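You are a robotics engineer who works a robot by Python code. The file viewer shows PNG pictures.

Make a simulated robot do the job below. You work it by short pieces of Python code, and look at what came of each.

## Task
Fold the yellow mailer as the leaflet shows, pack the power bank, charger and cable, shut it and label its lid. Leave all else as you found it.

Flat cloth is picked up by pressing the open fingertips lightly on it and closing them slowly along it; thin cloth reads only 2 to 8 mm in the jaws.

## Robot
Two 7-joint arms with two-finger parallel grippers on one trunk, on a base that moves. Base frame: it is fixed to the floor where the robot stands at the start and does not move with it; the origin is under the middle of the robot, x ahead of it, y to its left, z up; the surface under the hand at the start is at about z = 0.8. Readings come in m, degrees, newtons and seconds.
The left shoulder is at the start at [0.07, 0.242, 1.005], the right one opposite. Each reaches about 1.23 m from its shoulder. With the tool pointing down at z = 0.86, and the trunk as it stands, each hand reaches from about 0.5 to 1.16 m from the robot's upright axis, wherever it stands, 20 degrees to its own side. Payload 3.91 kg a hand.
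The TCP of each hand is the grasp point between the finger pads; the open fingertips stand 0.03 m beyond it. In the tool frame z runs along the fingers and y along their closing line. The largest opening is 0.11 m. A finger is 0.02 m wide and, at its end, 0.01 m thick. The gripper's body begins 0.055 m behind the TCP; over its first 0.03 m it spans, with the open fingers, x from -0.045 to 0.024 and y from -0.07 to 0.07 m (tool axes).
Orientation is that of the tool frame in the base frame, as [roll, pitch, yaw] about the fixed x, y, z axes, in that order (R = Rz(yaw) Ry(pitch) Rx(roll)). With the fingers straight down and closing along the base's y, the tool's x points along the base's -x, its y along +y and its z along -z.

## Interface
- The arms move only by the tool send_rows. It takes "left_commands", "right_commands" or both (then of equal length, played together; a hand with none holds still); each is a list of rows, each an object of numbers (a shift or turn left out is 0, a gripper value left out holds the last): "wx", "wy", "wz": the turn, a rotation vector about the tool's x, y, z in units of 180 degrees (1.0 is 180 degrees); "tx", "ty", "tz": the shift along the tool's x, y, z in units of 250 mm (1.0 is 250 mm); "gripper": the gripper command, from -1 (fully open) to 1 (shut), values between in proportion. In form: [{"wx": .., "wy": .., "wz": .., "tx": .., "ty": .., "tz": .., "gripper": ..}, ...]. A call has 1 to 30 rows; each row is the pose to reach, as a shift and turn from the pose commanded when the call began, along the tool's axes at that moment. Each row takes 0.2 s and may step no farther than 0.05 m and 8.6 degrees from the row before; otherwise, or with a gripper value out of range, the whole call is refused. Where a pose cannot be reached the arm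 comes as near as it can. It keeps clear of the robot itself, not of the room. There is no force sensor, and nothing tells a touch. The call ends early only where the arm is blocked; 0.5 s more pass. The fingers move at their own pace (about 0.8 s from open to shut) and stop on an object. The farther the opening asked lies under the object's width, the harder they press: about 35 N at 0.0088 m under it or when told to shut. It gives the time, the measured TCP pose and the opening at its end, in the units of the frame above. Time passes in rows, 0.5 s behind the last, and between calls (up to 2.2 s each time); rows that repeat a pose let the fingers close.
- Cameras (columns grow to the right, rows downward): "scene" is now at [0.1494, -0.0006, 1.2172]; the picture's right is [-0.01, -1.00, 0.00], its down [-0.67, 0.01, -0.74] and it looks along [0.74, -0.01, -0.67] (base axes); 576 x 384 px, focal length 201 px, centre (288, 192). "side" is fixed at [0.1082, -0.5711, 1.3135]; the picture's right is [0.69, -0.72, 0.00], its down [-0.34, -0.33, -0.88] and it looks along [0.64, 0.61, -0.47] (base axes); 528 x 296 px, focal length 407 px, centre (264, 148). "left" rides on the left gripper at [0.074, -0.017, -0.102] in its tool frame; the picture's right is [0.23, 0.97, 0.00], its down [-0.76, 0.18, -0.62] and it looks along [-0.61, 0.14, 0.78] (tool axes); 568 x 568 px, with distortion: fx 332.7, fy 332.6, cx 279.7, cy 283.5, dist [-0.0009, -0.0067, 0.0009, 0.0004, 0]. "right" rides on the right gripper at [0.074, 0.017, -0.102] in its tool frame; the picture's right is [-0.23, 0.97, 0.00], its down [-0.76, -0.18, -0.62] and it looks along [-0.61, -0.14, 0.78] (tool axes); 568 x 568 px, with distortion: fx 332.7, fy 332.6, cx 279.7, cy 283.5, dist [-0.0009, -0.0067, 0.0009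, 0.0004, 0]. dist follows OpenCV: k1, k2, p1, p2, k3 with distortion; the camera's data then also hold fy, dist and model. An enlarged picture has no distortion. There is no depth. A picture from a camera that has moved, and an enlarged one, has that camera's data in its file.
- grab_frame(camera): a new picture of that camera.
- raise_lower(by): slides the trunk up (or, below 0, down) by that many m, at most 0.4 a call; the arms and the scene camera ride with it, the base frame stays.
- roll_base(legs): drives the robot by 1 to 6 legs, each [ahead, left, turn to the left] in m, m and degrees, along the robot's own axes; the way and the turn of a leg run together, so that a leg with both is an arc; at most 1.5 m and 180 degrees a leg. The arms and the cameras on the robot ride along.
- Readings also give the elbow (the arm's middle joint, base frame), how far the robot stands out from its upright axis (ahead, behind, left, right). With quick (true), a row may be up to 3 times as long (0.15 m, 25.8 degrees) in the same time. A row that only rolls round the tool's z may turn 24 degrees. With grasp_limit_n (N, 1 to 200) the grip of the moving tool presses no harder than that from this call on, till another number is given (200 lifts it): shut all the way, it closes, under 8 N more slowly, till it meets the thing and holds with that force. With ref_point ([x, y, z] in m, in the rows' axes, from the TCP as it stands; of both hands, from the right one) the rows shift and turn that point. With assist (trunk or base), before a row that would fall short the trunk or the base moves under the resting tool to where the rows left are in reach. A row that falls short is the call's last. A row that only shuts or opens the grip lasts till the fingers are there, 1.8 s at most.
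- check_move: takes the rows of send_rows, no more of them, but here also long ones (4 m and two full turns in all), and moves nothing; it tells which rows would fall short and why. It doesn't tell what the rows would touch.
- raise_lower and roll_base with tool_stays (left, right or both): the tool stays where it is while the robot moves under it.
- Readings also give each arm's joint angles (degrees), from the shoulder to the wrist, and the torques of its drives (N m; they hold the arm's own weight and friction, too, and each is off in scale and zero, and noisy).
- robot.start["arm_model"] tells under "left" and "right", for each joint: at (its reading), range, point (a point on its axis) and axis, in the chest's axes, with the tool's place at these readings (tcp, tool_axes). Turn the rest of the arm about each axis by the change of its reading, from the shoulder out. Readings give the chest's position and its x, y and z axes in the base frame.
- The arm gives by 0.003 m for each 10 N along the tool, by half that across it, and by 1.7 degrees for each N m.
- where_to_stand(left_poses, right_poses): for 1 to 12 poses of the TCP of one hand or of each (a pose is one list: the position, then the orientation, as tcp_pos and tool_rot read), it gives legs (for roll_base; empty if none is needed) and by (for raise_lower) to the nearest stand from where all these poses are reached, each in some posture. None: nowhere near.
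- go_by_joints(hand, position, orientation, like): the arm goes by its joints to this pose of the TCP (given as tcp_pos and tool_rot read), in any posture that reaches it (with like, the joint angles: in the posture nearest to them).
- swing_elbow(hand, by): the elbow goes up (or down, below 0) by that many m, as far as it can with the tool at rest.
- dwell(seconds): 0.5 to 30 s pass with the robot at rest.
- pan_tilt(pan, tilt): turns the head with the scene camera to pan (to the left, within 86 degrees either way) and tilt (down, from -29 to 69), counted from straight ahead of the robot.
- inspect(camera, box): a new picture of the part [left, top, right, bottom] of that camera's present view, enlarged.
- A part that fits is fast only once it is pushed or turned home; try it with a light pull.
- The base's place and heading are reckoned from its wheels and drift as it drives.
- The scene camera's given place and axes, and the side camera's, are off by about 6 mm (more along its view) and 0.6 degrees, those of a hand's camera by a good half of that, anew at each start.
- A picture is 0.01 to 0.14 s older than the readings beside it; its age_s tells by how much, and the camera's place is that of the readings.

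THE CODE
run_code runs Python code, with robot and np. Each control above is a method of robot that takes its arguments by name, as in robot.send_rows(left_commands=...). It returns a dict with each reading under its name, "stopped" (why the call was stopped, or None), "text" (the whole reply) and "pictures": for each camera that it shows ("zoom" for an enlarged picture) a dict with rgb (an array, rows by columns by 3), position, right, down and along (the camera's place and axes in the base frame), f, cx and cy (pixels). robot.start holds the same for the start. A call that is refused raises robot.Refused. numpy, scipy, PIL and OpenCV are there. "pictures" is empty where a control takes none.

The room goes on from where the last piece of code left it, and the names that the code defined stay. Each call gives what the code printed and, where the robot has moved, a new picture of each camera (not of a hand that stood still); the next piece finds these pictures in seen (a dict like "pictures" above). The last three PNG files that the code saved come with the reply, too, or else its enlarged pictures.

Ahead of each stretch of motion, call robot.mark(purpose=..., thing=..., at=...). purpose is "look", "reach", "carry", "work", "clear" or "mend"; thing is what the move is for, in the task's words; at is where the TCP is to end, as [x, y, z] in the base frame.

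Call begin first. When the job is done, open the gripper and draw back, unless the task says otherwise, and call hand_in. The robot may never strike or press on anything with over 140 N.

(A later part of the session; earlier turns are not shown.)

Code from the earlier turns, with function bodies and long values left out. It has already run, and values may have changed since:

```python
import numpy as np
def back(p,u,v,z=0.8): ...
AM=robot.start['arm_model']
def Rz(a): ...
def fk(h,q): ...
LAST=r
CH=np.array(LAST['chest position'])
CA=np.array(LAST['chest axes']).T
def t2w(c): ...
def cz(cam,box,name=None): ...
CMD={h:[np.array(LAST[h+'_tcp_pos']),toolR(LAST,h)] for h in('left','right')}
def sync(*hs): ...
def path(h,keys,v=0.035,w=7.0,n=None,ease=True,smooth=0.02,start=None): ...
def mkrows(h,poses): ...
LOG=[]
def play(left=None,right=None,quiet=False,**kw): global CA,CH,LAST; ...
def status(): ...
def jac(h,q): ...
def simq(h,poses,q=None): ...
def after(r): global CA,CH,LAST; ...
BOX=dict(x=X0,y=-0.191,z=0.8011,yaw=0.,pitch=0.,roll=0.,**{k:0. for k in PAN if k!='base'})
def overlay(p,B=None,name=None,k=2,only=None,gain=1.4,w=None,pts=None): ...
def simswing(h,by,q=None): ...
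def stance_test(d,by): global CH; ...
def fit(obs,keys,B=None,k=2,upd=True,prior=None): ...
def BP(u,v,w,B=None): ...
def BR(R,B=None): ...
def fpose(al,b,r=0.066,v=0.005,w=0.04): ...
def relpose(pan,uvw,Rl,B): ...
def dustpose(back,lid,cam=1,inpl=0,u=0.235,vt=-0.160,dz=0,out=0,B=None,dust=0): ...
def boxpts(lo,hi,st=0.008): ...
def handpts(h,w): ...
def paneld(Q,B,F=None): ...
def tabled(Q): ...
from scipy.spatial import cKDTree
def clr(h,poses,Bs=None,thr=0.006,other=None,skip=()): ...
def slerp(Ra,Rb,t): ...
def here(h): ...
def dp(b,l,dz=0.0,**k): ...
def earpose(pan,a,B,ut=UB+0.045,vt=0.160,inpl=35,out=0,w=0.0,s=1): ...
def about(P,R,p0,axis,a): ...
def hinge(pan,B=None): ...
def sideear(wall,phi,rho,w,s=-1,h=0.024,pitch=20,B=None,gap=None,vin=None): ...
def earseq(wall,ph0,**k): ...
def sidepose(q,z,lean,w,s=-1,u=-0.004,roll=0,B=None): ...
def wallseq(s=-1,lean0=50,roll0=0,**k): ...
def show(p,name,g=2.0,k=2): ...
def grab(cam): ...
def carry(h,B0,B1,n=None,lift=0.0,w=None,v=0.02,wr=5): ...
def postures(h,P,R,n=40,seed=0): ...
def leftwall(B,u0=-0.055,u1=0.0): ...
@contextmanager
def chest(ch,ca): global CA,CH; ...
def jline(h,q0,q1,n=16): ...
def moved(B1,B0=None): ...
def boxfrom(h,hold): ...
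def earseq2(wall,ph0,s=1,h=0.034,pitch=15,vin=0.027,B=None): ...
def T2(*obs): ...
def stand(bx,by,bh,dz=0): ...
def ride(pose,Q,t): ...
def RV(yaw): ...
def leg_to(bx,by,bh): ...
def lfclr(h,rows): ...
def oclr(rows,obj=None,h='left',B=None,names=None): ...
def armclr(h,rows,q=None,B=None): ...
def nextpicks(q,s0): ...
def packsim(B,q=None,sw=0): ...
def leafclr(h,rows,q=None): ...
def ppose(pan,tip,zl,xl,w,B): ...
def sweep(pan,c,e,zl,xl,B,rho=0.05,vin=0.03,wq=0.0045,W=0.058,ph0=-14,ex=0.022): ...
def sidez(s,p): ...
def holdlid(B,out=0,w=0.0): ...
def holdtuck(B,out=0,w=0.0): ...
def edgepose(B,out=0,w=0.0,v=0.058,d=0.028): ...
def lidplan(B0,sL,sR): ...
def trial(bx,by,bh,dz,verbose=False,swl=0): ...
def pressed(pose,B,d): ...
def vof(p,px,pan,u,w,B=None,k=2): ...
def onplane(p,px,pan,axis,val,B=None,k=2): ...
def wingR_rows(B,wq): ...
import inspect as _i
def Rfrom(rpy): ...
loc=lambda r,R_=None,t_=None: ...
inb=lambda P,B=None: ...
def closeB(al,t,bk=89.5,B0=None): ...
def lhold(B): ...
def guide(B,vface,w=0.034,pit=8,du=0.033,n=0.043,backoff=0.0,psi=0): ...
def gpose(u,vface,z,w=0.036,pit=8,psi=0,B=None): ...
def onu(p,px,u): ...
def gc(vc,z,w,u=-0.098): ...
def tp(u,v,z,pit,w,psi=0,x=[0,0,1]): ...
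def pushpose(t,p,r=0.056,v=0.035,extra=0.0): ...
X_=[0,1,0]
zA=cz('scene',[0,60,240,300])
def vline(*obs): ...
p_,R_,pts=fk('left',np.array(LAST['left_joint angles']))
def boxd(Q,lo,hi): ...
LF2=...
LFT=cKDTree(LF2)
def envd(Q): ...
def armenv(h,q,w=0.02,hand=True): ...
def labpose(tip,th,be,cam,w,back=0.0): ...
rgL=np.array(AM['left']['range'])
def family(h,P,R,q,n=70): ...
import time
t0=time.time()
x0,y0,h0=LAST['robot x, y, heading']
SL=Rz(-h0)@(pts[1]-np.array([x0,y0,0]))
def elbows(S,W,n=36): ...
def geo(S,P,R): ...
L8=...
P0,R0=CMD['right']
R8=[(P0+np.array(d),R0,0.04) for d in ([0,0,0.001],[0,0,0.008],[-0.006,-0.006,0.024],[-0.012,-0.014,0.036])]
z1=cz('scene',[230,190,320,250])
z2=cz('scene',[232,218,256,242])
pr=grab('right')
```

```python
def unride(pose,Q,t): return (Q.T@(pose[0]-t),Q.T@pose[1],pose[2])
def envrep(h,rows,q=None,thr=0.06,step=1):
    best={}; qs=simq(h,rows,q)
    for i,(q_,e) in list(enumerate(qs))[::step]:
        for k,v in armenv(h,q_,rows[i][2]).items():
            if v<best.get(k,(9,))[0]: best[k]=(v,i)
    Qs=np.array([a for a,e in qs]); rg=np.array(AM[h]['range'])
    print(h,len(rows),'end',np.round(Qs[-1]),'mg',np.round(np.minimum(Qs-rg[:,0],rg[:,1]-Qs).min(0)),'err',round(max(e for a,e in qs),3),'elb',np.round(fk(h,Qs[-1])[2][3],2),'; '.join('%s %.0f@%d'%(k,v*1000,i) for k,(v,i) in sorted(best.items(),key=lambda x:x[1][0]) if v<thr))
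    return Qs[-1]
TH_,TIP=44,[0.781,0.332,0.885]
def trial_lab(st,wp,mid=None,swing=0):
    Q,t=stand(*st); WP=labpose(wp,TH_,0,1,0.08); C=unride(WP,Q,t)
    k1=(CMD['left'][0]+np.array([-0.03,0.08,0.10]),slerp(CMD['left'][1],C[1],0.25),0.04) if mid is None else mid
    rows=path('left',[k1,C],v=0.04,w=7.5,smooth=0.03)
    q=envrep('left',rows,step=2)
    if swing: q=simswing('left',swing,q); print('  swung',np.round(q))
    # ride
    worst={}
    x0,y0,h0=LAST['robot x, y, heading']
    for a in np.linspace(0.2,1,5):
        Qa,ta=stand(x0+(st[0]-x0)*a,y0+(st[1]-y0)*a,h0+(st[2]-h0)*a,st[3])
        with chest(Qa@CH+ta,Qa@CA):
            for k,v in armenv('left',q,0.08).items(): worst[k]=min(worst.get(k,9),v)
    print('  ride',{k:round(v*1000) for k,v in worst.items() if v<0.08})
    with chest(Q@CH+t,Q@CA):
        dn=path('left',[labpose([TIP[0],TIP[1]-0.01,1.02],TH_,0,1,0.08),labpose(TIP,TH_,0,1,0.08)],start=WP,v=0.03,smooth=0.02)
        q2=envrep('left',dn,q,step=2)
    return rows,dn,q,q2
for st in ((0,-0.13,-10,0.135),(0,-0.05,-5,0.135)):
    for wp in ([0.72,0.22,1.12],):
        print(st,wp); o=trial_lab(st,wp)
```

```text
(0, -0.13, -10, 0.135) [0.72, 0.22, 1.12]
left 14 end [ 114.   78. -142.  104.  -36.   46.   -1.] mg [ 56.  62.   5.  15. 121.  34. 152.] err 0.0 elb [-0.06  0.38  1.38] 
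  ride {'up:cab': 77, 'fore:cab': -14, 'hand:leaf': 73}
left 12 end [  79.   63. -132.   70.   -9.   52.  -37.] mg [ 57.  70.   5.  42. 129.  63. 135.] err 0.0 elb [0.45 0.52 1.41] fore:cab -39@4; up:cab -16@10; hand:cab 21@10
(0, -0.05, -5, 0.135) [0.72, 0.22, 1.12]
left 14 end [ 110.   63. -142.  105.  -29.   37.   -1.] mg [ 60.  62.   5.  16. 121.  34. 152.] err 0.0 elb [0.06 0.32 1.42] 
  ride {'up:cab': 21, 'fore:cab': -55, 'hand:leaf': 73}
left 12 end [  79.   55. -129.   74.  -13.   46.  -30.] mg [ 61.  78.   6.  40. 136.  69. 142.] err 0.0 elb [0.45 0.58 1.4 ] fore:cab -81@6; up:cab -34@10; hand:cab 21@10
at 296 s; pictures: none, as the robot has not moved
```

```python
qs0=o[3].copy()
def solve(h,P,R,q,n=6):
    for k in range(n):
        q,e=simq(h,[(P,R,0)],q)[0]
        if e<3e-4: break
    return q,e
def quick(q):
    d=armenv('left',q,hand=False); p,R,pts=fk('left',q)
    mid=np.linspace(pts[3],pts[5],12)[:9]
    return min(d['up:cab'],envd(mid)['cab']-0.058),min(d['fore:leaf'],d['up:leaf']),pts[3]
t0=time.time()
for st in ((0,-0.13,0),(0,-0.13,15),(0,-0.25,0),(0,-0.25,15),(-0.03,-0.2,25),(0,0,10),(-0.08,-0.08,10)):
    Q,t=stand(*st,0.135)
    with chest(Q@CH+t,Q@CA):
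        for th,be in ((45,0),(42,18)):
            P,R,w=labpose(TIP,th,be,1,0.02); q,e=solve('left',P,R,qs0)
            if e>1e-3: print(st,th,be,'far'); continue
            fam=sorted(family('left',P,R,q,14),key=lambda a:a[2]); out=[]
            for tgt in (-145,-138,-128,-118):
                qq=min(fam,key=lambda a:abs(a[2]-tgt)); c_,l_,el=quick(qq); out.append('j3 %d cab %d leaf %d'%(qq[2],c_*1000,l_*1000))
            qq=fam[1]; print(st,th,be,np.round(qq),np.round(quick(qq)[2],2),' | '.join(out))
print(time.time()-t0)
```

```text
(0, -0.13, 0) 45 0 [  84.   46. -143.   65.    1.   53.  -40.] [0.46 0.49 1.42] j3 -143 cab 2 leaf 91 | j3 -139 cab 0 leaf 87 | j3 -128 cab -7 leaf 75 | j3 -116 cab -13 leaf 61
(0, -0.13, 0) 42 18 [  85.   52. -143.   74.   20.   37.  -58.] [0.42 0.53 1.43] j3 -146 cab -10 leaf 41 | j3 -139 cab -18 leaf 35 | j3 -129 cab -25 leaf 26 | j3 -119 cab -29 leaf 18
(0, -0.13, 15) 45 0 [  82.   25. -142.   52.    0.   59.  -37.] [0.42 0.46 1.39] j3 -145 cab 24 leaf 77 | j3 -138 cab 20 leaf 69 | j3 -126 cab 16 leaf 56 | j3 -119 cab 14 leaf 47
(0, -0.13, 15) 42 18 [  83.   31. -142.   64.   19.   41.  -52.] [0.39 0.5  1.41] j3 -145 cab 11 leaf 31 | j3 -139 cab 2 leaf 25 | j3 -126 cab -8 leaf 13 | j3 -116 cab -11 leaf 4
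(0, -0.25, 0) 45 0 [  79.   48. -139.   50.   -1.   66.  -43.] [0.44 0.38 1.39] j3 -143 cab 44 leaf 79 | j3 -139 cab 42 leaf 76 | j3 -126 cab 39 leaf 64 | j3 -118 cab 37 leaf 56
(0, -0.25, 0) 42 18 [  81.   54. -142.   61.   17.   50.  -56.] [0.4  0.42 1.41] j3 -145 cab 34 leaf 33 | j3 -138 cab 31 leaf 27 | j3 -126 cab 28 leaf 19 | j3 -118 cab 26 leaf 13
(0, -0.25, 15) 45 0 [  76.   25. -142.   33.    2.   74.  -41.] [0.41 0.33 1.34] j3 -145 cab 57 leaf 53 | j3 -137 cab 55 leaf 48 | j3 -129 cab 53 leaf 42 | j3 -117 cab 51 leaf 34
(0, -0.25, 15) 42 18 [  79.   33. -141.   50.   16.   55.  -51.] [0.37 0.39 1.38] j3 -145 cab 42 leaf 21 | j3 -137 cab 39 leaf 16 | j3 -126 cab 36 leaf 8 | j3 -118 cab 34 leaf 2
(-0.03, -0.2, 25) 45 0 far
(-0.03, -0.2, 25) 42 18 [  77.   15. -141.   38.   15.   58.  -45.] [0.34 0.38 1.34] j3 -145 cab 46 leaf 8 | j3 -137 cab 43 leaf 4 | j3 -126 cab 41 leaf -1 | j3 -118 cab 39 leaf -6
(0, 0, 10) 45 0 [  85.   28. -141.   67.    0.   45.  -33.] [0.46 0.57 1.42] j3 -144 cab -53 leaf 94 | j3 -137 cab -60 leaf 86 | j3 -128 cab -66 leaf 72 | j3 -117 cab -76 leaf 56
(0, 0, 10) 42 18 [  86.   33. -143.   77.   28.   29.  -59.] [0.44 0.6  1.43] j3 -145 cab -64 leaf 44 | j3 -137 cab -69 leaf 35 | j3 -128 cab -78 leaf 25 | j3 -118 cab -74 leaf 15
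(-0.08, -0.08, 10) 45 0 [  79.   23. -141.   42.    3.   63.  -34.] [0.4  0.45 1.36] j3 -144 cab 27 leaf 62 | j3 -137 cab 24 leaf 55 | j3 -129 cab 21 leaf 49 | j3 -117 cab 18 leaf 38
(-0.08, -0.08, 10) 42 18 [  82.   29. -142.   57.   22.   43.  -49.] [0.37 0.5  1.39] j3 -145 cab 13 leaf 25 | j3 -138 cab 4 leaf 19 | j3 -128 cab -4 leaf 11 | j3 -118 cab -9 leaf 3
6.350450038909912
at 296 s; pictures: none, as the robot has not moved
```

```python
TH_=45
ST=(0.0,-0.265,1.0,0.135)
Q,t=stand(*ST)
for wp in ([0.66,0.08,1.06],[0.70,0.16,1.08]):
    C=unride(labpose(wp,TH_,0,1,0.08),Q,t)
    mid=(CMD['left'][0]+np.array([-0.01,0.13,0.05]),slerp(CMD['left'][1],C[1],0.3),0.04)
    print(wp,np.round(C[0],3)); o=trial_lab(ST,wp,mid)
    clr('left',o[0],BOX,thr=0.02,other=[(CMD['right'][0],CMD['right'][1],0.04)])
worst={}
x0,y0,h0=LAST['robot x, y, heading']
for a in np.linspace(0.0,1,5):
    Qa,ta=stand(x0+(ST[0]-x0)*a,y0+(ST[1]-y0)*a,h0+(ST[2]-h0)*a,ST[3])
    with chest(Qa@CH+ta,Qa@CA):
        for k,v in armenv('right',np.array(LAST['right_joint angles']),0.04).items(): worst[k]=min(worst.get(k,9),v)
print({k:round(v*1000) for k,v in worst.items() if v<0.2})
print([L['stands out'] for L,c_ in LOG[:3]])
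```

```text
[0.66, 0.08, 1.06] [ 0.38  -0.051  0.946]
left 14 end [  74.   69. -100.  104.  -53.   48.    8.] mg [ 91.  63.  25.  22. 107.  35. 149.] err 0.0 elb [0.01 0.35 1.28] 
  ride {'hand:leaf': 16}
left 16 end [ 60.  52. -95.  47. -36.  72. -29.] mg [ 97.  75.  47.  42. 112.  43. 143.] err 0.0 elb [0.37 0.39 1.31] fore:cab 21@14; hand:cab 24@14; fore:leaf 42@14; hand:leaf 58@0
[0.7, 0.16, 1.08] [0.424 0.027 0.966]
left 14 end [ 56.  70. -74.  95. -56.  62.   6.] mg [ 93.  63.  26.  22.  99.  35. 142.] err 0.0 elb [-0.01  0.35  1.24] hand:leaf 10@12
  ride {'hand:leaf': 35}
left 13 end [ 51.  52. -74.  47. -51.  77. -25.] mg [114.  75.  73.  45. 108.  38. 147.] err 0.0 elb [0.35 0.39 1.27] fore:leaf 13@12; fore:cab 20@12; hand:cab 23@12
{'up:table': 199}
[[0.902, 0.27, 0.811, 0.706], [0.76, 0.27, 0.538, 0.658], [0.763, 0.27, 0.53, 0.654]]
at 296 s; pictures: none, as the robot has not moved
```

```python
def trial2(wp,dm,fr):
    Q,t=stand(*ST); WP=labpose(wp,TH_,0,1,0.08); C=unride(WP,Q,t)
    mid=(CMD['left'][0]+np.array(dm),slerp(CMD['left'][1],C[1],fr),0.04)
    rows=path('left',[mid,C],v=0.04,w=7.5,smooth=0.03); q=envrep('left',rows,step=3)
    clr('left',rows,BOX,thr=0.02,other=[(CMD['right'][0],CMD['right'][1],0.04)])
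    worst={}
    for a in np.linspace(0.2,1,5):
        Qa,ta=stand(x0+(ST[0]-x0)*a,y0+(ST[1]-y0)*a,h0+(ST[2]-h0)*a,ST[3])
        with chest(Qa@CH+ta,Qa@CA):
            for k,v in armenv('left',q,0.08).items(): worst[k]=min(worst.get(k,9),v)
    print('  ride',{k:round(v*1000) for k,v in worst.items() if v<0.09})
    with chest(Q@CH+t,Q@CA):
        dn=path('left',[labpose([0.76,0.24,1.06],TH_,0,1,0.08),labpose([TIP[0],TIP[1]-0.005,0.97],TH_,0,1,0.08),labpose(TIP,TH_,0,1,0.08)],start=WP,v=0.03,smooth=0.02)
        envrep('left',dn,q,step=2)
    return rows
for wp,dm,fr in (([0.64,0.0,1.12],[-0.02,0.10,0.08],0.3),([0.62,-0.02,1.10],[-0.02,0.10,0.07],0.35),([0.66,0.03,1.13],[-0.02,0.11,0.08],0.3)):
    print(wp); trial2(wp,dm,fr)
```

```text
[0.64, 0.0, 1.12]
left 14 end [ 112.   58. -144.  113.  -31.   31.    1.] mg [ 58.  63.   3.  18. 121.  35. 151.] err 0.0 elb [0.09 0.3  1.44] 
  ride {'hand:leaf': 81}
left 18 end [  74.   49. -129.   47.  -10.   68.  -39.] mg [ 58.  72.   3.  32. 133.  47. 133.] err 0.0 elb [0.42 0.38 1.37] fore:cab 21@16; hand:cab 24@16
[0.62, -0.02, 1.1]
left 14 end [ 110.   57. -144.  115.  -33.   28.    2.] mg [ 60.  62.   3.  19. 121.  35. 151.] err 0.0 elb [0.1  0.29 1.43] 
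  ride {'hand:leaf': 64}
left 19 end [  74.   49. -128.   47.  -11.   68.  -39.] mg [ 61.  72.   3.  30. 131.  47. 133.] err 0.0 elb [0.41 0.38 1.36] fore:cab 20@18; hand:cab 23@18
[0.66, 0.03, 1.13]
left 14 end [ 110.   61. -140.  110.  -33.   37.    2.] mg [ 60.  63.   7.  18. 121.  35. 151.] err 0.0 elb [0.07 0.31 1.43] 
  ride {'hand:leaf': 86}
left 17 end [  73.   49. -127.   47.  -12.   68.  -39.] mg [ 60.  72.   7.  36. 131.  47. 133.] err 0.0 elb [0.41 0.38 1.36] fore:cab 20@16; hand:cab 23@16
at 296 s; pictures: none, as the robot has not moved
```

```python
rows=trial2([0.66,0.03,1.13],[-0.02,0.11,0.08],0.3)
print(robot.check_move(left_commands=mkrows('left',rows))['text'])
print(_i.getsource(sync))
psA=grab('scene'); zA_old=zA
robot.mark(purpose="reach",thing="label on the dispenser",at=[0.781,0.353,0.906])
r=play(left=rows)
r=robot.raise_lower(by=0.135); after(r); sync(r) if len(_i.signature(sync).parameters) else sync(); status()
q=np.array(LAST['left_joint angles']); worst={}
x0,y0,h0=LAST['robot x, y, heading']
for a in np.linspace(0.2,1,5):
    Qa,ta=stand(x0+(ST[0]-x0)*a,y0+(ST[1]-y0)*a,h0+(ST[2]-h0)*a,0)
    with chest(Qa@CH+ta,Qa@CA):
        for k,v in armenv('left',q,0.08).items(): worst[k]=min(worst.get(k,9),v)
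print('ride',{k:round(v*1000) for k,v in worst.items() if v<0.12})
assert min(worst.values())>0.04
r=robot.roll_base(legs=[leg_to(*ST[:3])]); after(r); print(r['stopped'],r['robot x, y, heading']); sync(r) if len(_i.signature(sync).parameters) else sync(); status()
```

```text
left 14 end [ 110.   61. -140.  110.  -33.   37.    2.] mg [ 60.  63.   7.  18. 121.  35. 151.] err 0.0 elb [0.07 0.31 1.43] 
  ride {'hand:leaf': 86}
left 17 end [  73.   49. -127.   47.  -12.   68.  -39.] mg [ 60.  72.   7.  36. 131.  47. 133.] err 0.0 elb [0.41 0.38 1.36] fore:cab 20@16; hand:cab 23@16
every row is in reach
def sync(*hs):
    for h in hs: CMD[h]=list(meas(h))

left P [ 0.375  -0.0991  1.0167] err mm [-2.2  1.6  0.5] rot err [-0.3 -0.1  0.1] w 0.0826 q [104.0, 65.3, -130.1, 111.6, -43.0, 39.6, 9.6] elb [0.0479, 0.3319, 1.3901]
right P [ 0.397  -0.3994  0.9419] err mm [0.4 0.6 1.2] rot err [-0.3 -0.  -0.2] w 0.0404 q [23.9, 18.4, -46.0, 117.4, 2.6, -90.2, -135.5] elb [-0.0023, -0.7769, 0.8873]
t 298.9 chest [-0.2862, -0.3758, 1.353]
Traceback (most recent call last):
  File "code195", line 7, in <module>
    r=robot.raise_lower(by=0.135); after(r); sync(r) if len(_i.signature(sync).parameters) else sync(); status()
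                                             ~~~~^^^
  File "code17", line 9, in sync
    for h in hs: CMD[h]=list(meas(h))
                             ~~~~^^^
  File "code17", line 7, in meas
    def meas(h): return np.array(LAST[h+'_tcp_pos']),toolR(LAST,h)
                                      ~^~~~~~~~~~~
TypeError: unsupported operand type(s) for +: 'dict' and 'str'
at 301 s; pictures: scene, right, left, side
```

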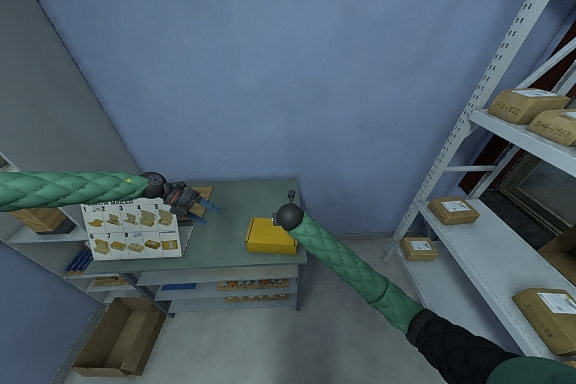

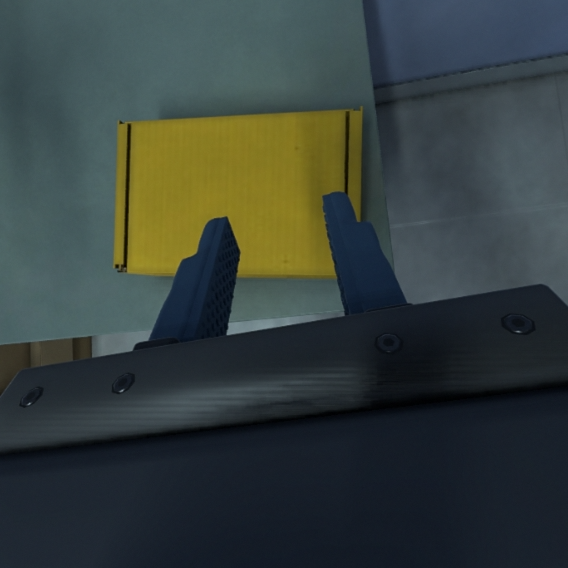

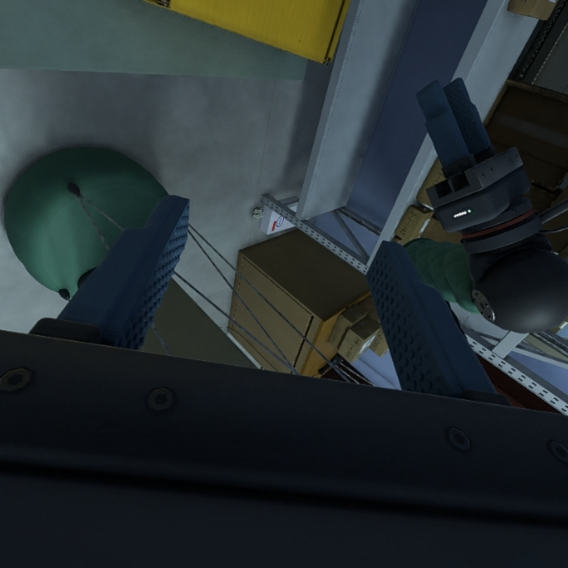

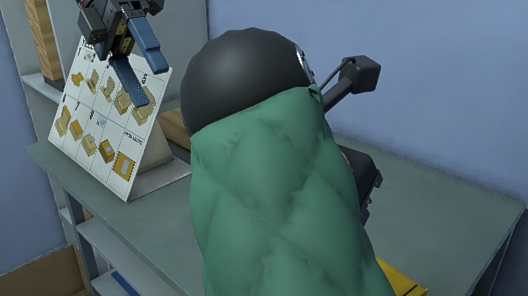

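```python
sync('left','right'); status()
prBox=grab('right'); psB=grab('scene')
q=np.array(LAST['left_joint angles']); worst={}
x0,y0,h0=LAST['robot x, y, heading']
for a in np.linspace(0.2,1,5):
    Qa,ta=stand(x0+(ST[0]-x0)*a,y0+(ST[1]-y0)*a,h0+(ST[2]-h0)*a,0)
    with chest(Qa@CH+ta,Qa@CA):
        for k,v in armenv('left',q,0.08).items(): worst[k]=min(worst.get(k,9),v)
print('ride',{k:round(v*1000) for k,v in worst.items() if v<0.12})
assert min(worst.values())>0.04
STAND_BOX=(x0,y0,h0)
robot.mark(purpose="reach",thing="label on the dispenser",at=[0.781,0.353,0.906])
r=robot.roll_base(legs=[leg_to(*ST[:3])]); after(r); print(r['stopped'],r['robot x, y, heading']); sync('left','right'); status()
zA=cz('scene',[0,40,260,260]); show(zA,'a.png',g=1.6,k=2)
```

```text
left P [ 0.3753 -0.1006  1.1491] err mm [0. 0. 0.] rot err [0. 0. 0.] w 0.08 q [103.3, 65.3, -129.5, 111.6, -43.9, 39.7, 10.3] elb [0.0465, 0.3299, 1.5246]
right P [ 0.3991 -0.3991  1.0735] err mm [0. 0. 0.] rot err [0. 0. 0.] w 0.0404 q [23.8, 18.4, -46.0, 117.2, 2.5, -90.0, -135.5] elb [-0.0049, -0.7772, 1.0205]
t 301.1 chest [-0.2844, -0.3753, 1.4874]
ride {'hand:leaf': 89}
None [0.0089, -0.26, 1.0]
left P [0.6702 0.0556 1.1515] err mm [0. 0. 0.] rot err [0. 0. 0.] w 0.08 q [103.5, 65.4, -129.6, 111.8, -44.0, 39.7, 10.5] elb [0.319, 0.4711, 1.5252]
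right P [ 0.7061 -0.2429  1.076 ] err mm [0. 0. 0.] rot err [0. 0. 0.] w 0.0404 q [23.7, 18.5, -46.0, 117.5, 2.5, -90.1, -135.5] elb [0.3235, -0.6414, 1.0228]
t 304.7 chest [0.0241, -0.2542, 1.4871]
at 305 s; pictures: scene, right, left, side, a.png
```

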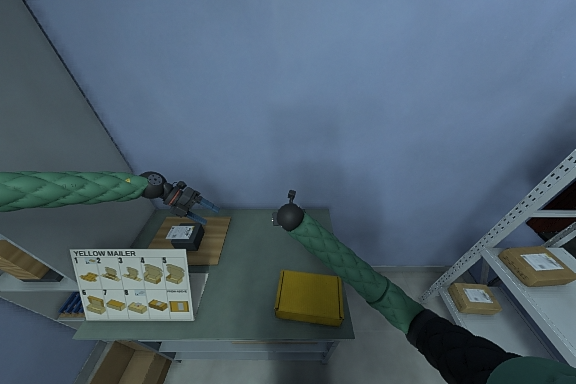

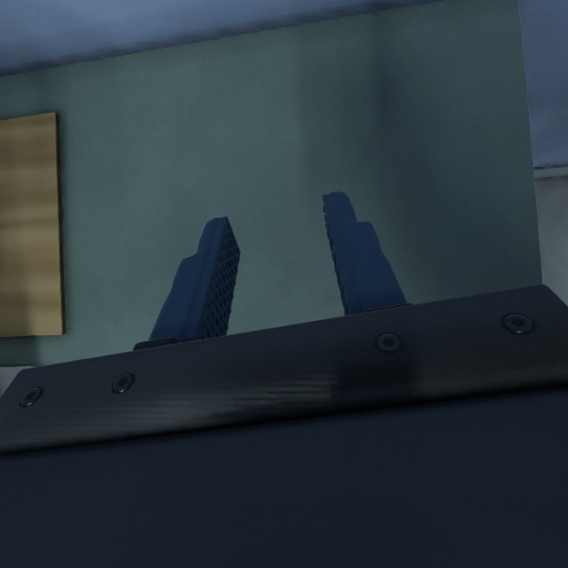

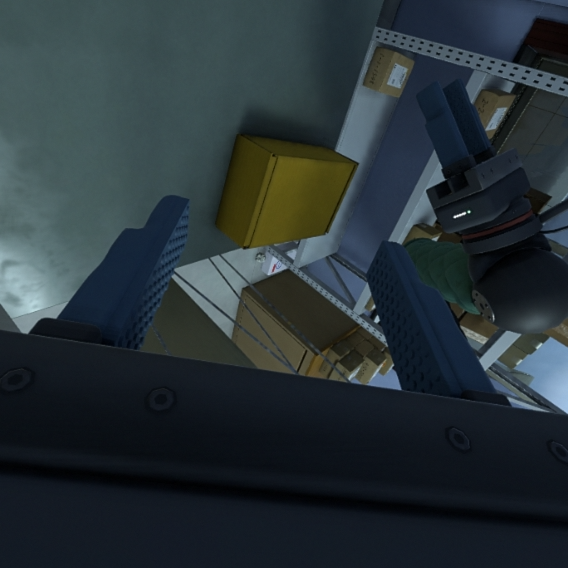

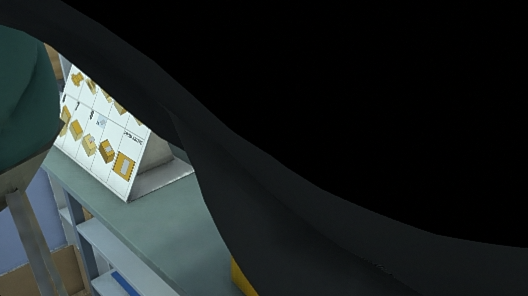

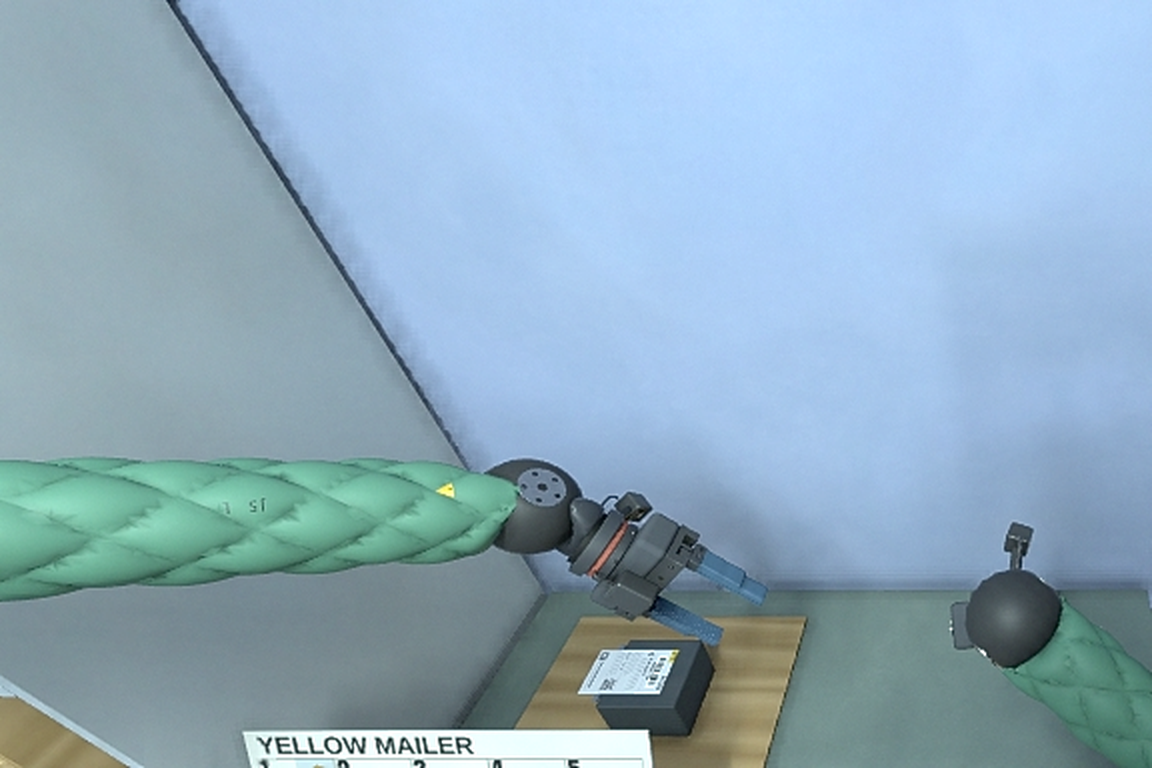

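```python
print('back edge',vline((zA_old,(232,0)),(zA_old,(440,343)),(zA,(168,0)),(zA,(540,590))))
print('table BL',back(zA,545/2,594/2),'left edge',back(zA,458/2,727/2),'board',back(zA,806/2,617/2,0.806),back(zA,582/2,617/2,0.806))
zL=cz('scene',[160,218,208,254]); show(zL,'a.png',g=1.3,k=2)
zM=cz('scene',[0,200,210,345]); show(zM,'b.png',g=1.7,k=2)
zN=cz('scene',[262,260,362,335]); overlay(zN,BOX,'c.png',gain=1.4,only=['tuck','outL','lid','outR'])
```

```text
back edge [1.0054 0.5513]
table BL [1.0201 0.5649 0.8   ] left edge [0.7515 0.5614 0.8   ] board [0.957  0.0905 0.806 ] [0.9603 0.4701 0.806 ]
at 305 s; pictures: a.png, b.png, c.png
```

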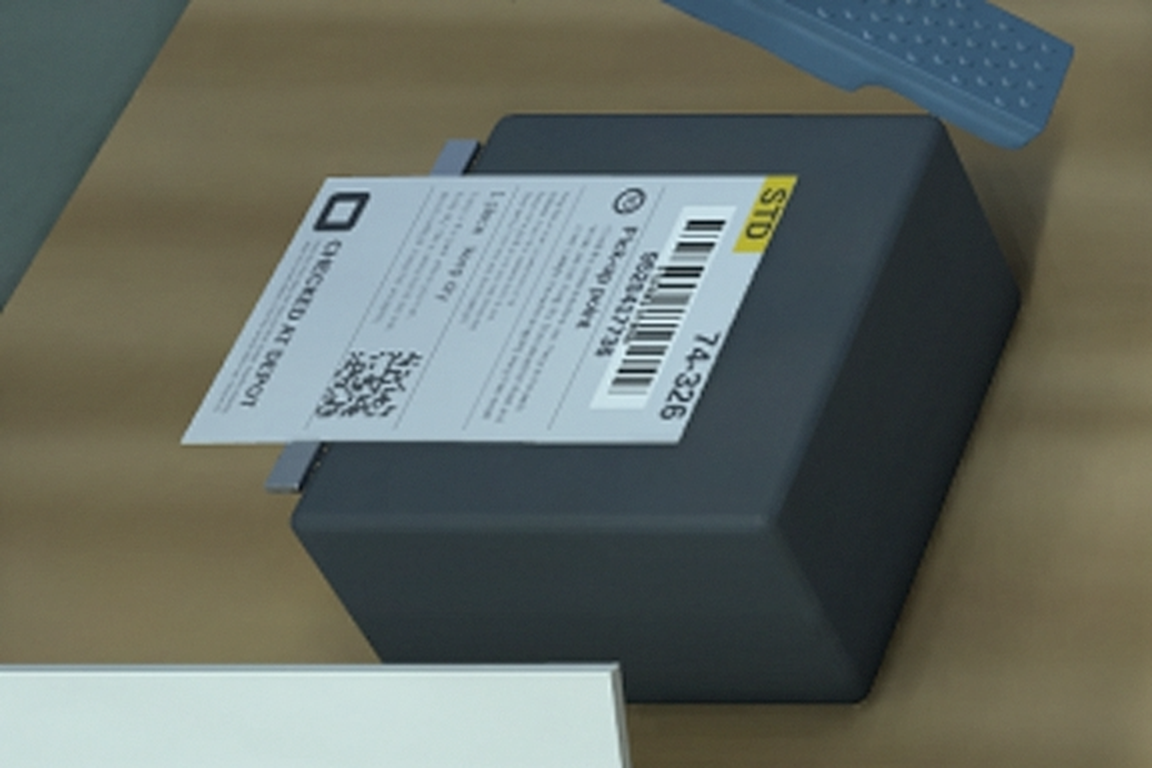

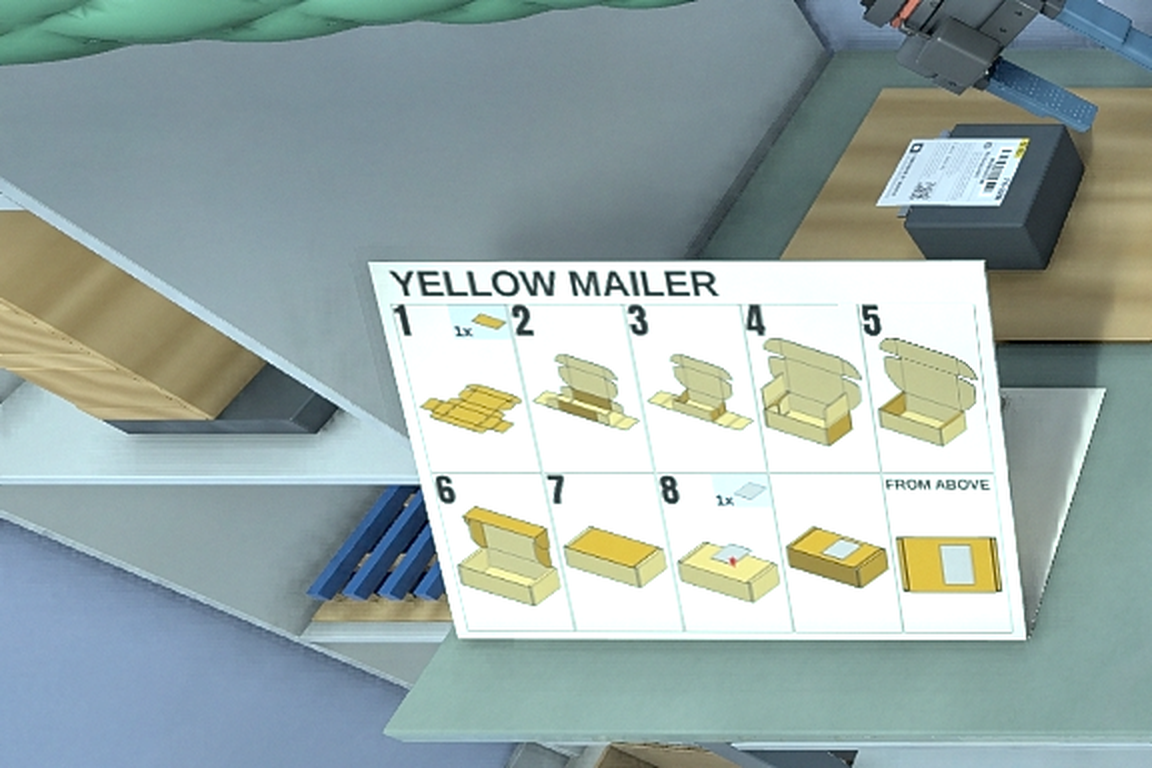

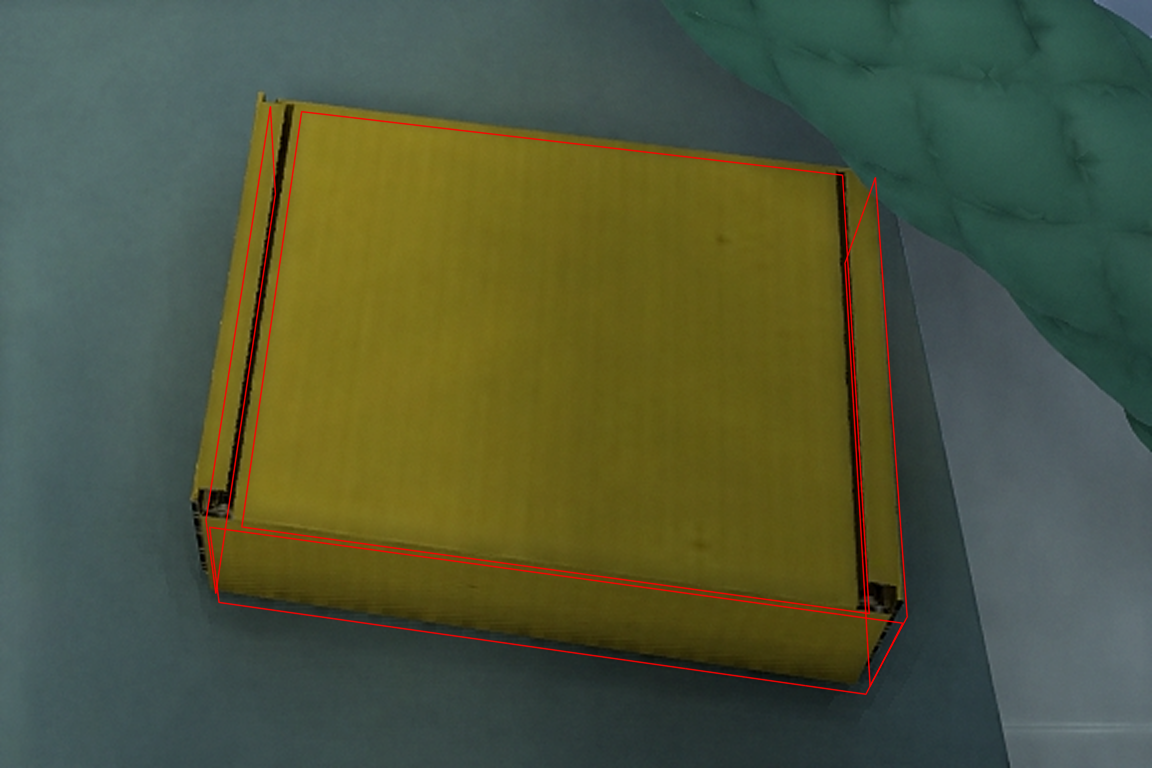

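```python
LABPX={'nearL':(181,444),'farL':(328,178),'farR':(799,177),'nearR':(681,443)}
for z_ in (0.880,0.884,0.888):
    c_={k:back(zL,v[0]/2,v[1]/2,z_) for k,v in LABPX.items()}
    print(z_,{k:np.round(v[:2],4).tolist() for k,v in c_.items()},'len',np.linalg.norm(c_['nearL']-c_['nearR']).round(4),'wid',np.linalg.norm(c_['nearL']-c_['farL']).round(4))
print('bar',back(zL,266/2,488/2,0.883),back(zL,449/2,141/2,0.883))
print('leaf top',T2((zA_old,183,374),(zM,369,262)),T2((zA_old,513,362),(zM,985,261)))
TIP=[0.784,0.334,0.885]
dn=path('left',[labpose([0.76,0.24,1.07],TH_,0,1,0.08),labpose([TIP[0],TIP[1]-0.012,0.985],TH_,0,1,0.08)],v=0.032,smooth=0.025)
dn2=path('left',[labpose([TIP[0],TIP[1],0.93],TH_,0,1,0.08),labpose(TIP,TH_,0,1,0.08)],start=dn[-1],v=0.025,smooth=0.005)
q=envrep('left',dn); q=envrep('left',dn2,q)
print(robot.check_move(left_commands=mkrows('left',dn+dn2))['text'])
```

```text
0.88 {'nearL': [0.7511, 0.3514], 'farL': [0.8281, 0.3508], 'farR': [0.8274, 0.2364], 'nearR': [0.7506, 0.2367]} len 0.1147 wid 0.0769
0.884 {'nearL': [0.7483, 0.3484], 'farL': [0.8248, 0.3478], 'farR': [0.8242, 0.234], 'nearR': [0.7477, 0.2343]} len 0.1141 wid 0.0766
0.888 {'nearL': [0.7454, 0.3454], 'farL': [0.8216, 0.3449], 'farR': [0.8209, 0.2316], 'nearR': [0.7448, 0.2319]} len 0.1135 wid 0.0762
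bar [0.7369 0.3244 0.883 ] [0.8368 0.3239 0.883 ]
leaf top (array([0.5765, 0.5455, 1.0621]), [0.0002, 0.0002]) (array([0.5736, 0.122 , 1.0629]), [0.001, 0.001])
left 13 end [  82.   59. -121.   63.  -24.   66.  -27.] mg [ 68.  81.  18.  35. 122.  49. 145.] err 0.0 elb [0.37 0.44 1.42] fore:cab 30@12; hand:cab 33@12
left 6 end [  71.   52. -119.   51.  -19.   67.  -35.] mg [ 89.  75.  26.  49. 140.  48. 137.] err 0.0 elb [0.4  0.4  1.36] fore:cab 18@5; hand:cab 21@5; fore:leaf 58@5
every row is in reach
at 305 s; pictures: scene, side
```

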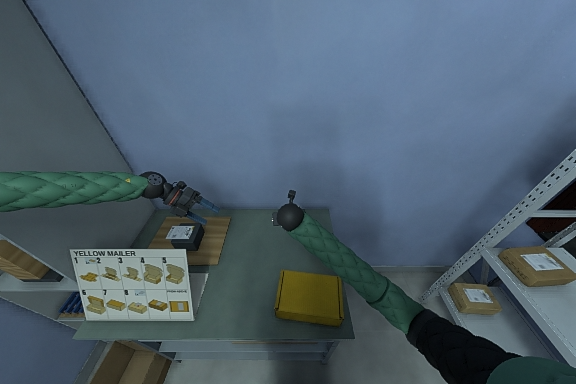

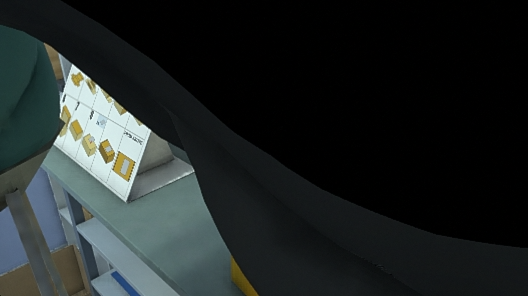

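```python
dn=path('left',[labpose([0.76,0.24,1.07],TH_,0,1,0.08),labpose([0.786,0.322,0.965],TH_,0,1,0.08)],v=0.032,smooth=0.025)
envrep('left',dn)
robot.mark(purpose="reach",thing="label on the dispenser",at=[float(x) for x in dn[-1][0]])
r=play(left=dn)
pl=grab('left'); show(pl,'a.png',g=1.3,k=2)
print({k:round(v*1000) for k,v in armenv('left',np.array(LAST['left_joint angles']),0.08).items() if v<0.12})
zM=cz('scene',[70,150,230,257]); show(zM,'b.png',g=1.7,k=2)
```

```text
left 14 end [  80.   57. -121.   61.  -23.   66.  -29.] mg [ 68.  80.  18.  35. 122.  49. 143.] err 0.0 elb [0.38 0.43 1.41] fore:cab 30@13; hand:cab 33@13
left P [0.7851 0.3441 0.9855] err mm [-0.9  0.9 -0.7] rot err [-0.  -0.   0.1] w 0.08 q [78.8, 59.5, -117.3, 63.6, -26.5, 65.2, -26.7] elb [0.3617, 0.441, 1.4126]
right P [ 0.7076 -0.2423  1.0761] err mm [1.5 0.6 0.1] rot err [-0.   0.1 -0. ] w 0.0404 q [23.8, 18.5, -45.9, 117.6, 2.6, -90.2, -135.5] elb [0.3242, -0.6429, 1.0194]
t 308.5 chest [0.025, -0.2535, 1.4873]
{'up:cab': 94, 'fore:cab': 31, 'fore:leaf': 113, 'hand:cab': 33}
at 309 s; pictures: scene, left, side, a.png, b.png
```

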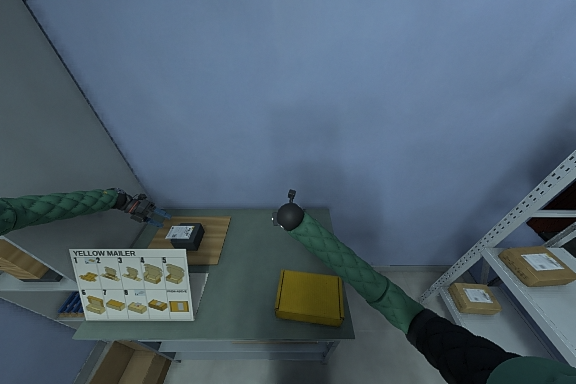

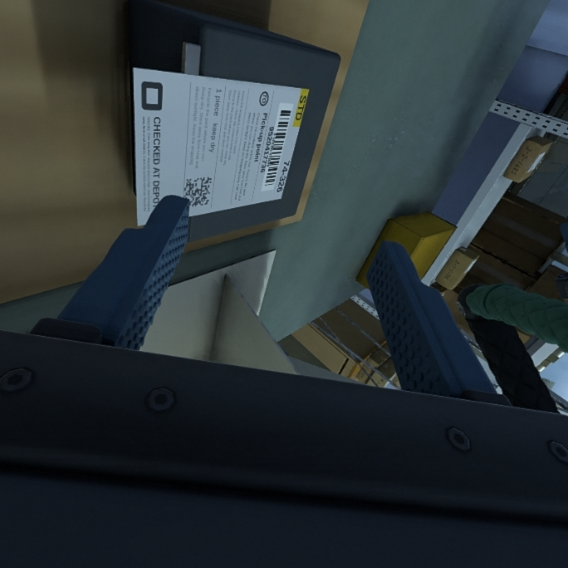

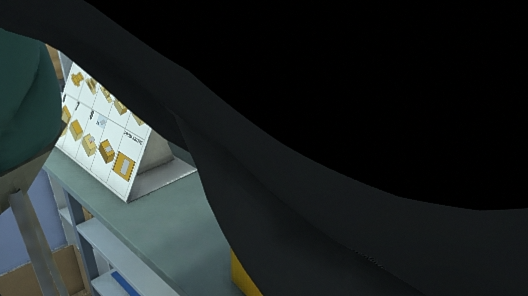

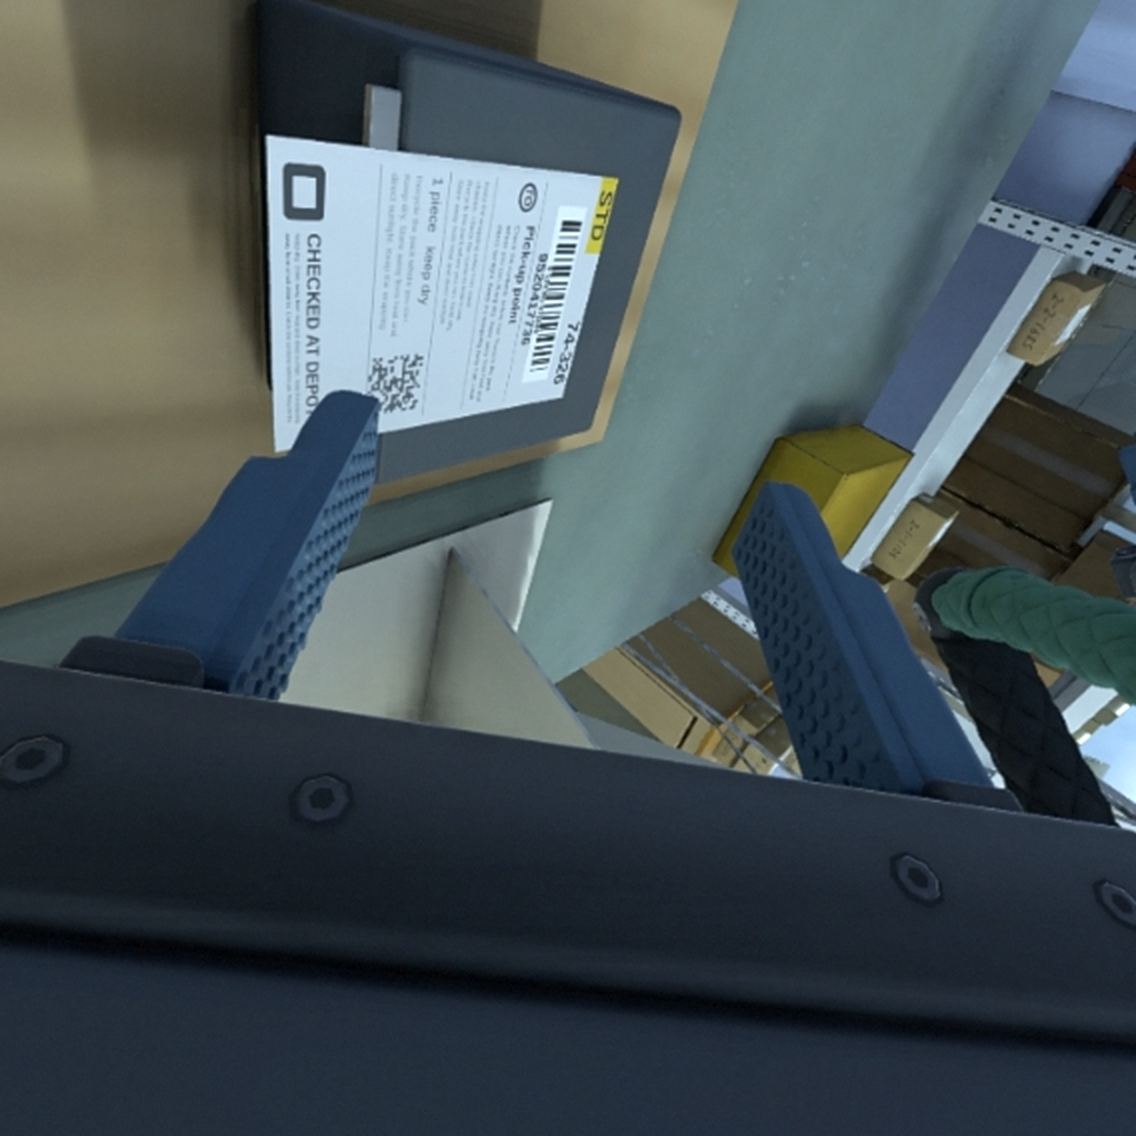

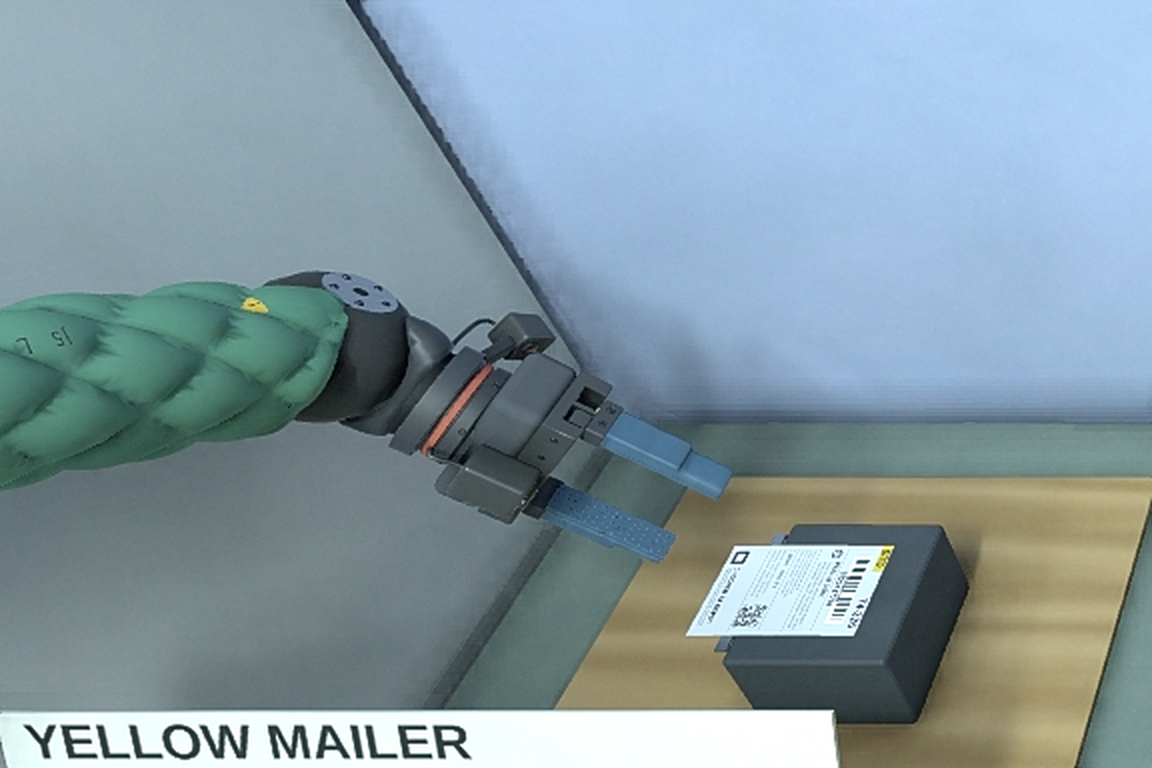

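```python
LP={'nearL':(274,450),'farL':(266,135),'farR':(618,178),'nearR':(562,398)}
zL2=cz('scene',[160,218,208,254])
for k in LP:
    print(k,T2((pl,*LP[k]),(zL,*LABPX[k])), np.round(back(pl,LP[k][0]/2,LP[k][1]/2,0.884),4))
print('bar',T2((pl,371,86),(zL,449,141)),np.round(back(pl,371/2,86/2,0.883),4),np.round(back(pl,400/2,90/2,0.883),4))
zq=cz('left',[125,50,325,110]); show(zq,'a.png',g=1.3,k=2)
```

```text
nearL (array([0.7496, 0.3494, 0.8823]), [0.0003, 0.0003]) [0.751 0.35  0.884]
farL (array([0.8259, 0.3486, 0.8828]), [0.0002, 0.0002]) [0.8263 0.349  0.884 ]
farR (array([0.8248, 0.234 , 0.8839]), [0.0005, 0.0005]) [0.8252 0.2336 0.884 ]
nearR (array([0.7479, 0.2342, 0.884 ]), [0.0002, 0.0002]) [0.748  0.2341 0.884 ]
bar (array([0.8375, 0.3241, 0.8825]), [0.0003, 0.0003]) [0.8378 0.3242 0.883 ] [0.838  0.3166 0.883 ]
at 309 s; pictures: a.png
```

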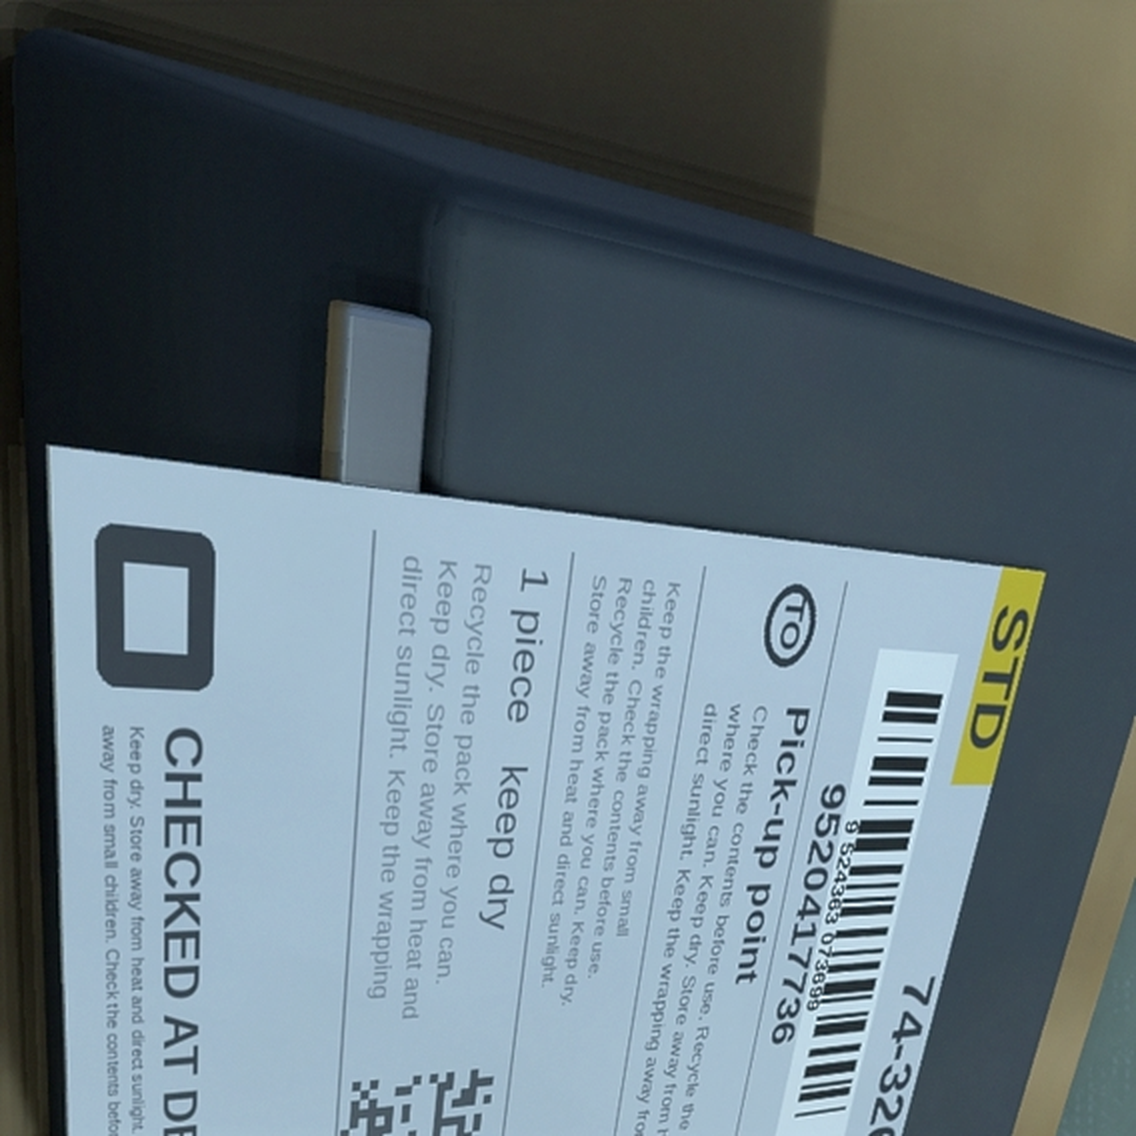

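```python
TIP=np.array([0.7877,0.3295,0.8845])
def lp(d,w,th=None): return labpose(TIP+np.array(d),th or TH_,0,1,w)
rows=[lp([-0.001,-0.004,0.068],0.08),lp([0,0,0.048],0.08),lp([0,0.0005,0.028],0.08),lp([0,0,0.011],0.076),lp([0,0,0.002],0.06),lp([0,0,0],0.04),lp([0,0,0],0.026),lp([0,0,0.0005],0.015)]
envrep('left',rows)
robot.mark(purpose="reach",thing="label on the dispenser",at=[float(x) for x in rows[-1][0]])
r=play(left=rows)
pl=grab('left'); show(pl,'a.png',g=1.3,k=2)
zL2=cz('scene',[150,212,210,256]); show(zL2,'b.png',g=1.4,k=2)
```

```text
left 8 end [  70.   53. -115.   51.  -22.   67.  -34.] mg [ 93.  76.  30.  49. 139.  48. 138.] err 0.0 elb [0.4  0.4  1.35] fore:cab 22@2; hand:cab 25@2; fore:leaf 55@5
left P [0.7876 0.3528 0.905 ] err mm [-0.1  2.1 -1.2] rot err [-0.   0.  -0.1] w 0.015 q [70.0, 53.6, -114.9, 52.3, -22.6, 66.6, -33.9] elb [0.39, 0.404, 1.3574]
right P [ 0.7078 -0.2403  1.0768] err mm [1.7 2.6 0.8] rot err [-0.   0.1  0.1] w 0.0404 q [23.6, 18.5, -46.0, 117.4, 2.4, -89.8, -135.5] elb [0.3227, -0.6429, 1.0229]
t 310.6 chest [0.026, -0.2521, 1.49]
at 311 s; pictures: scene, left, side, a.png, b.png
```

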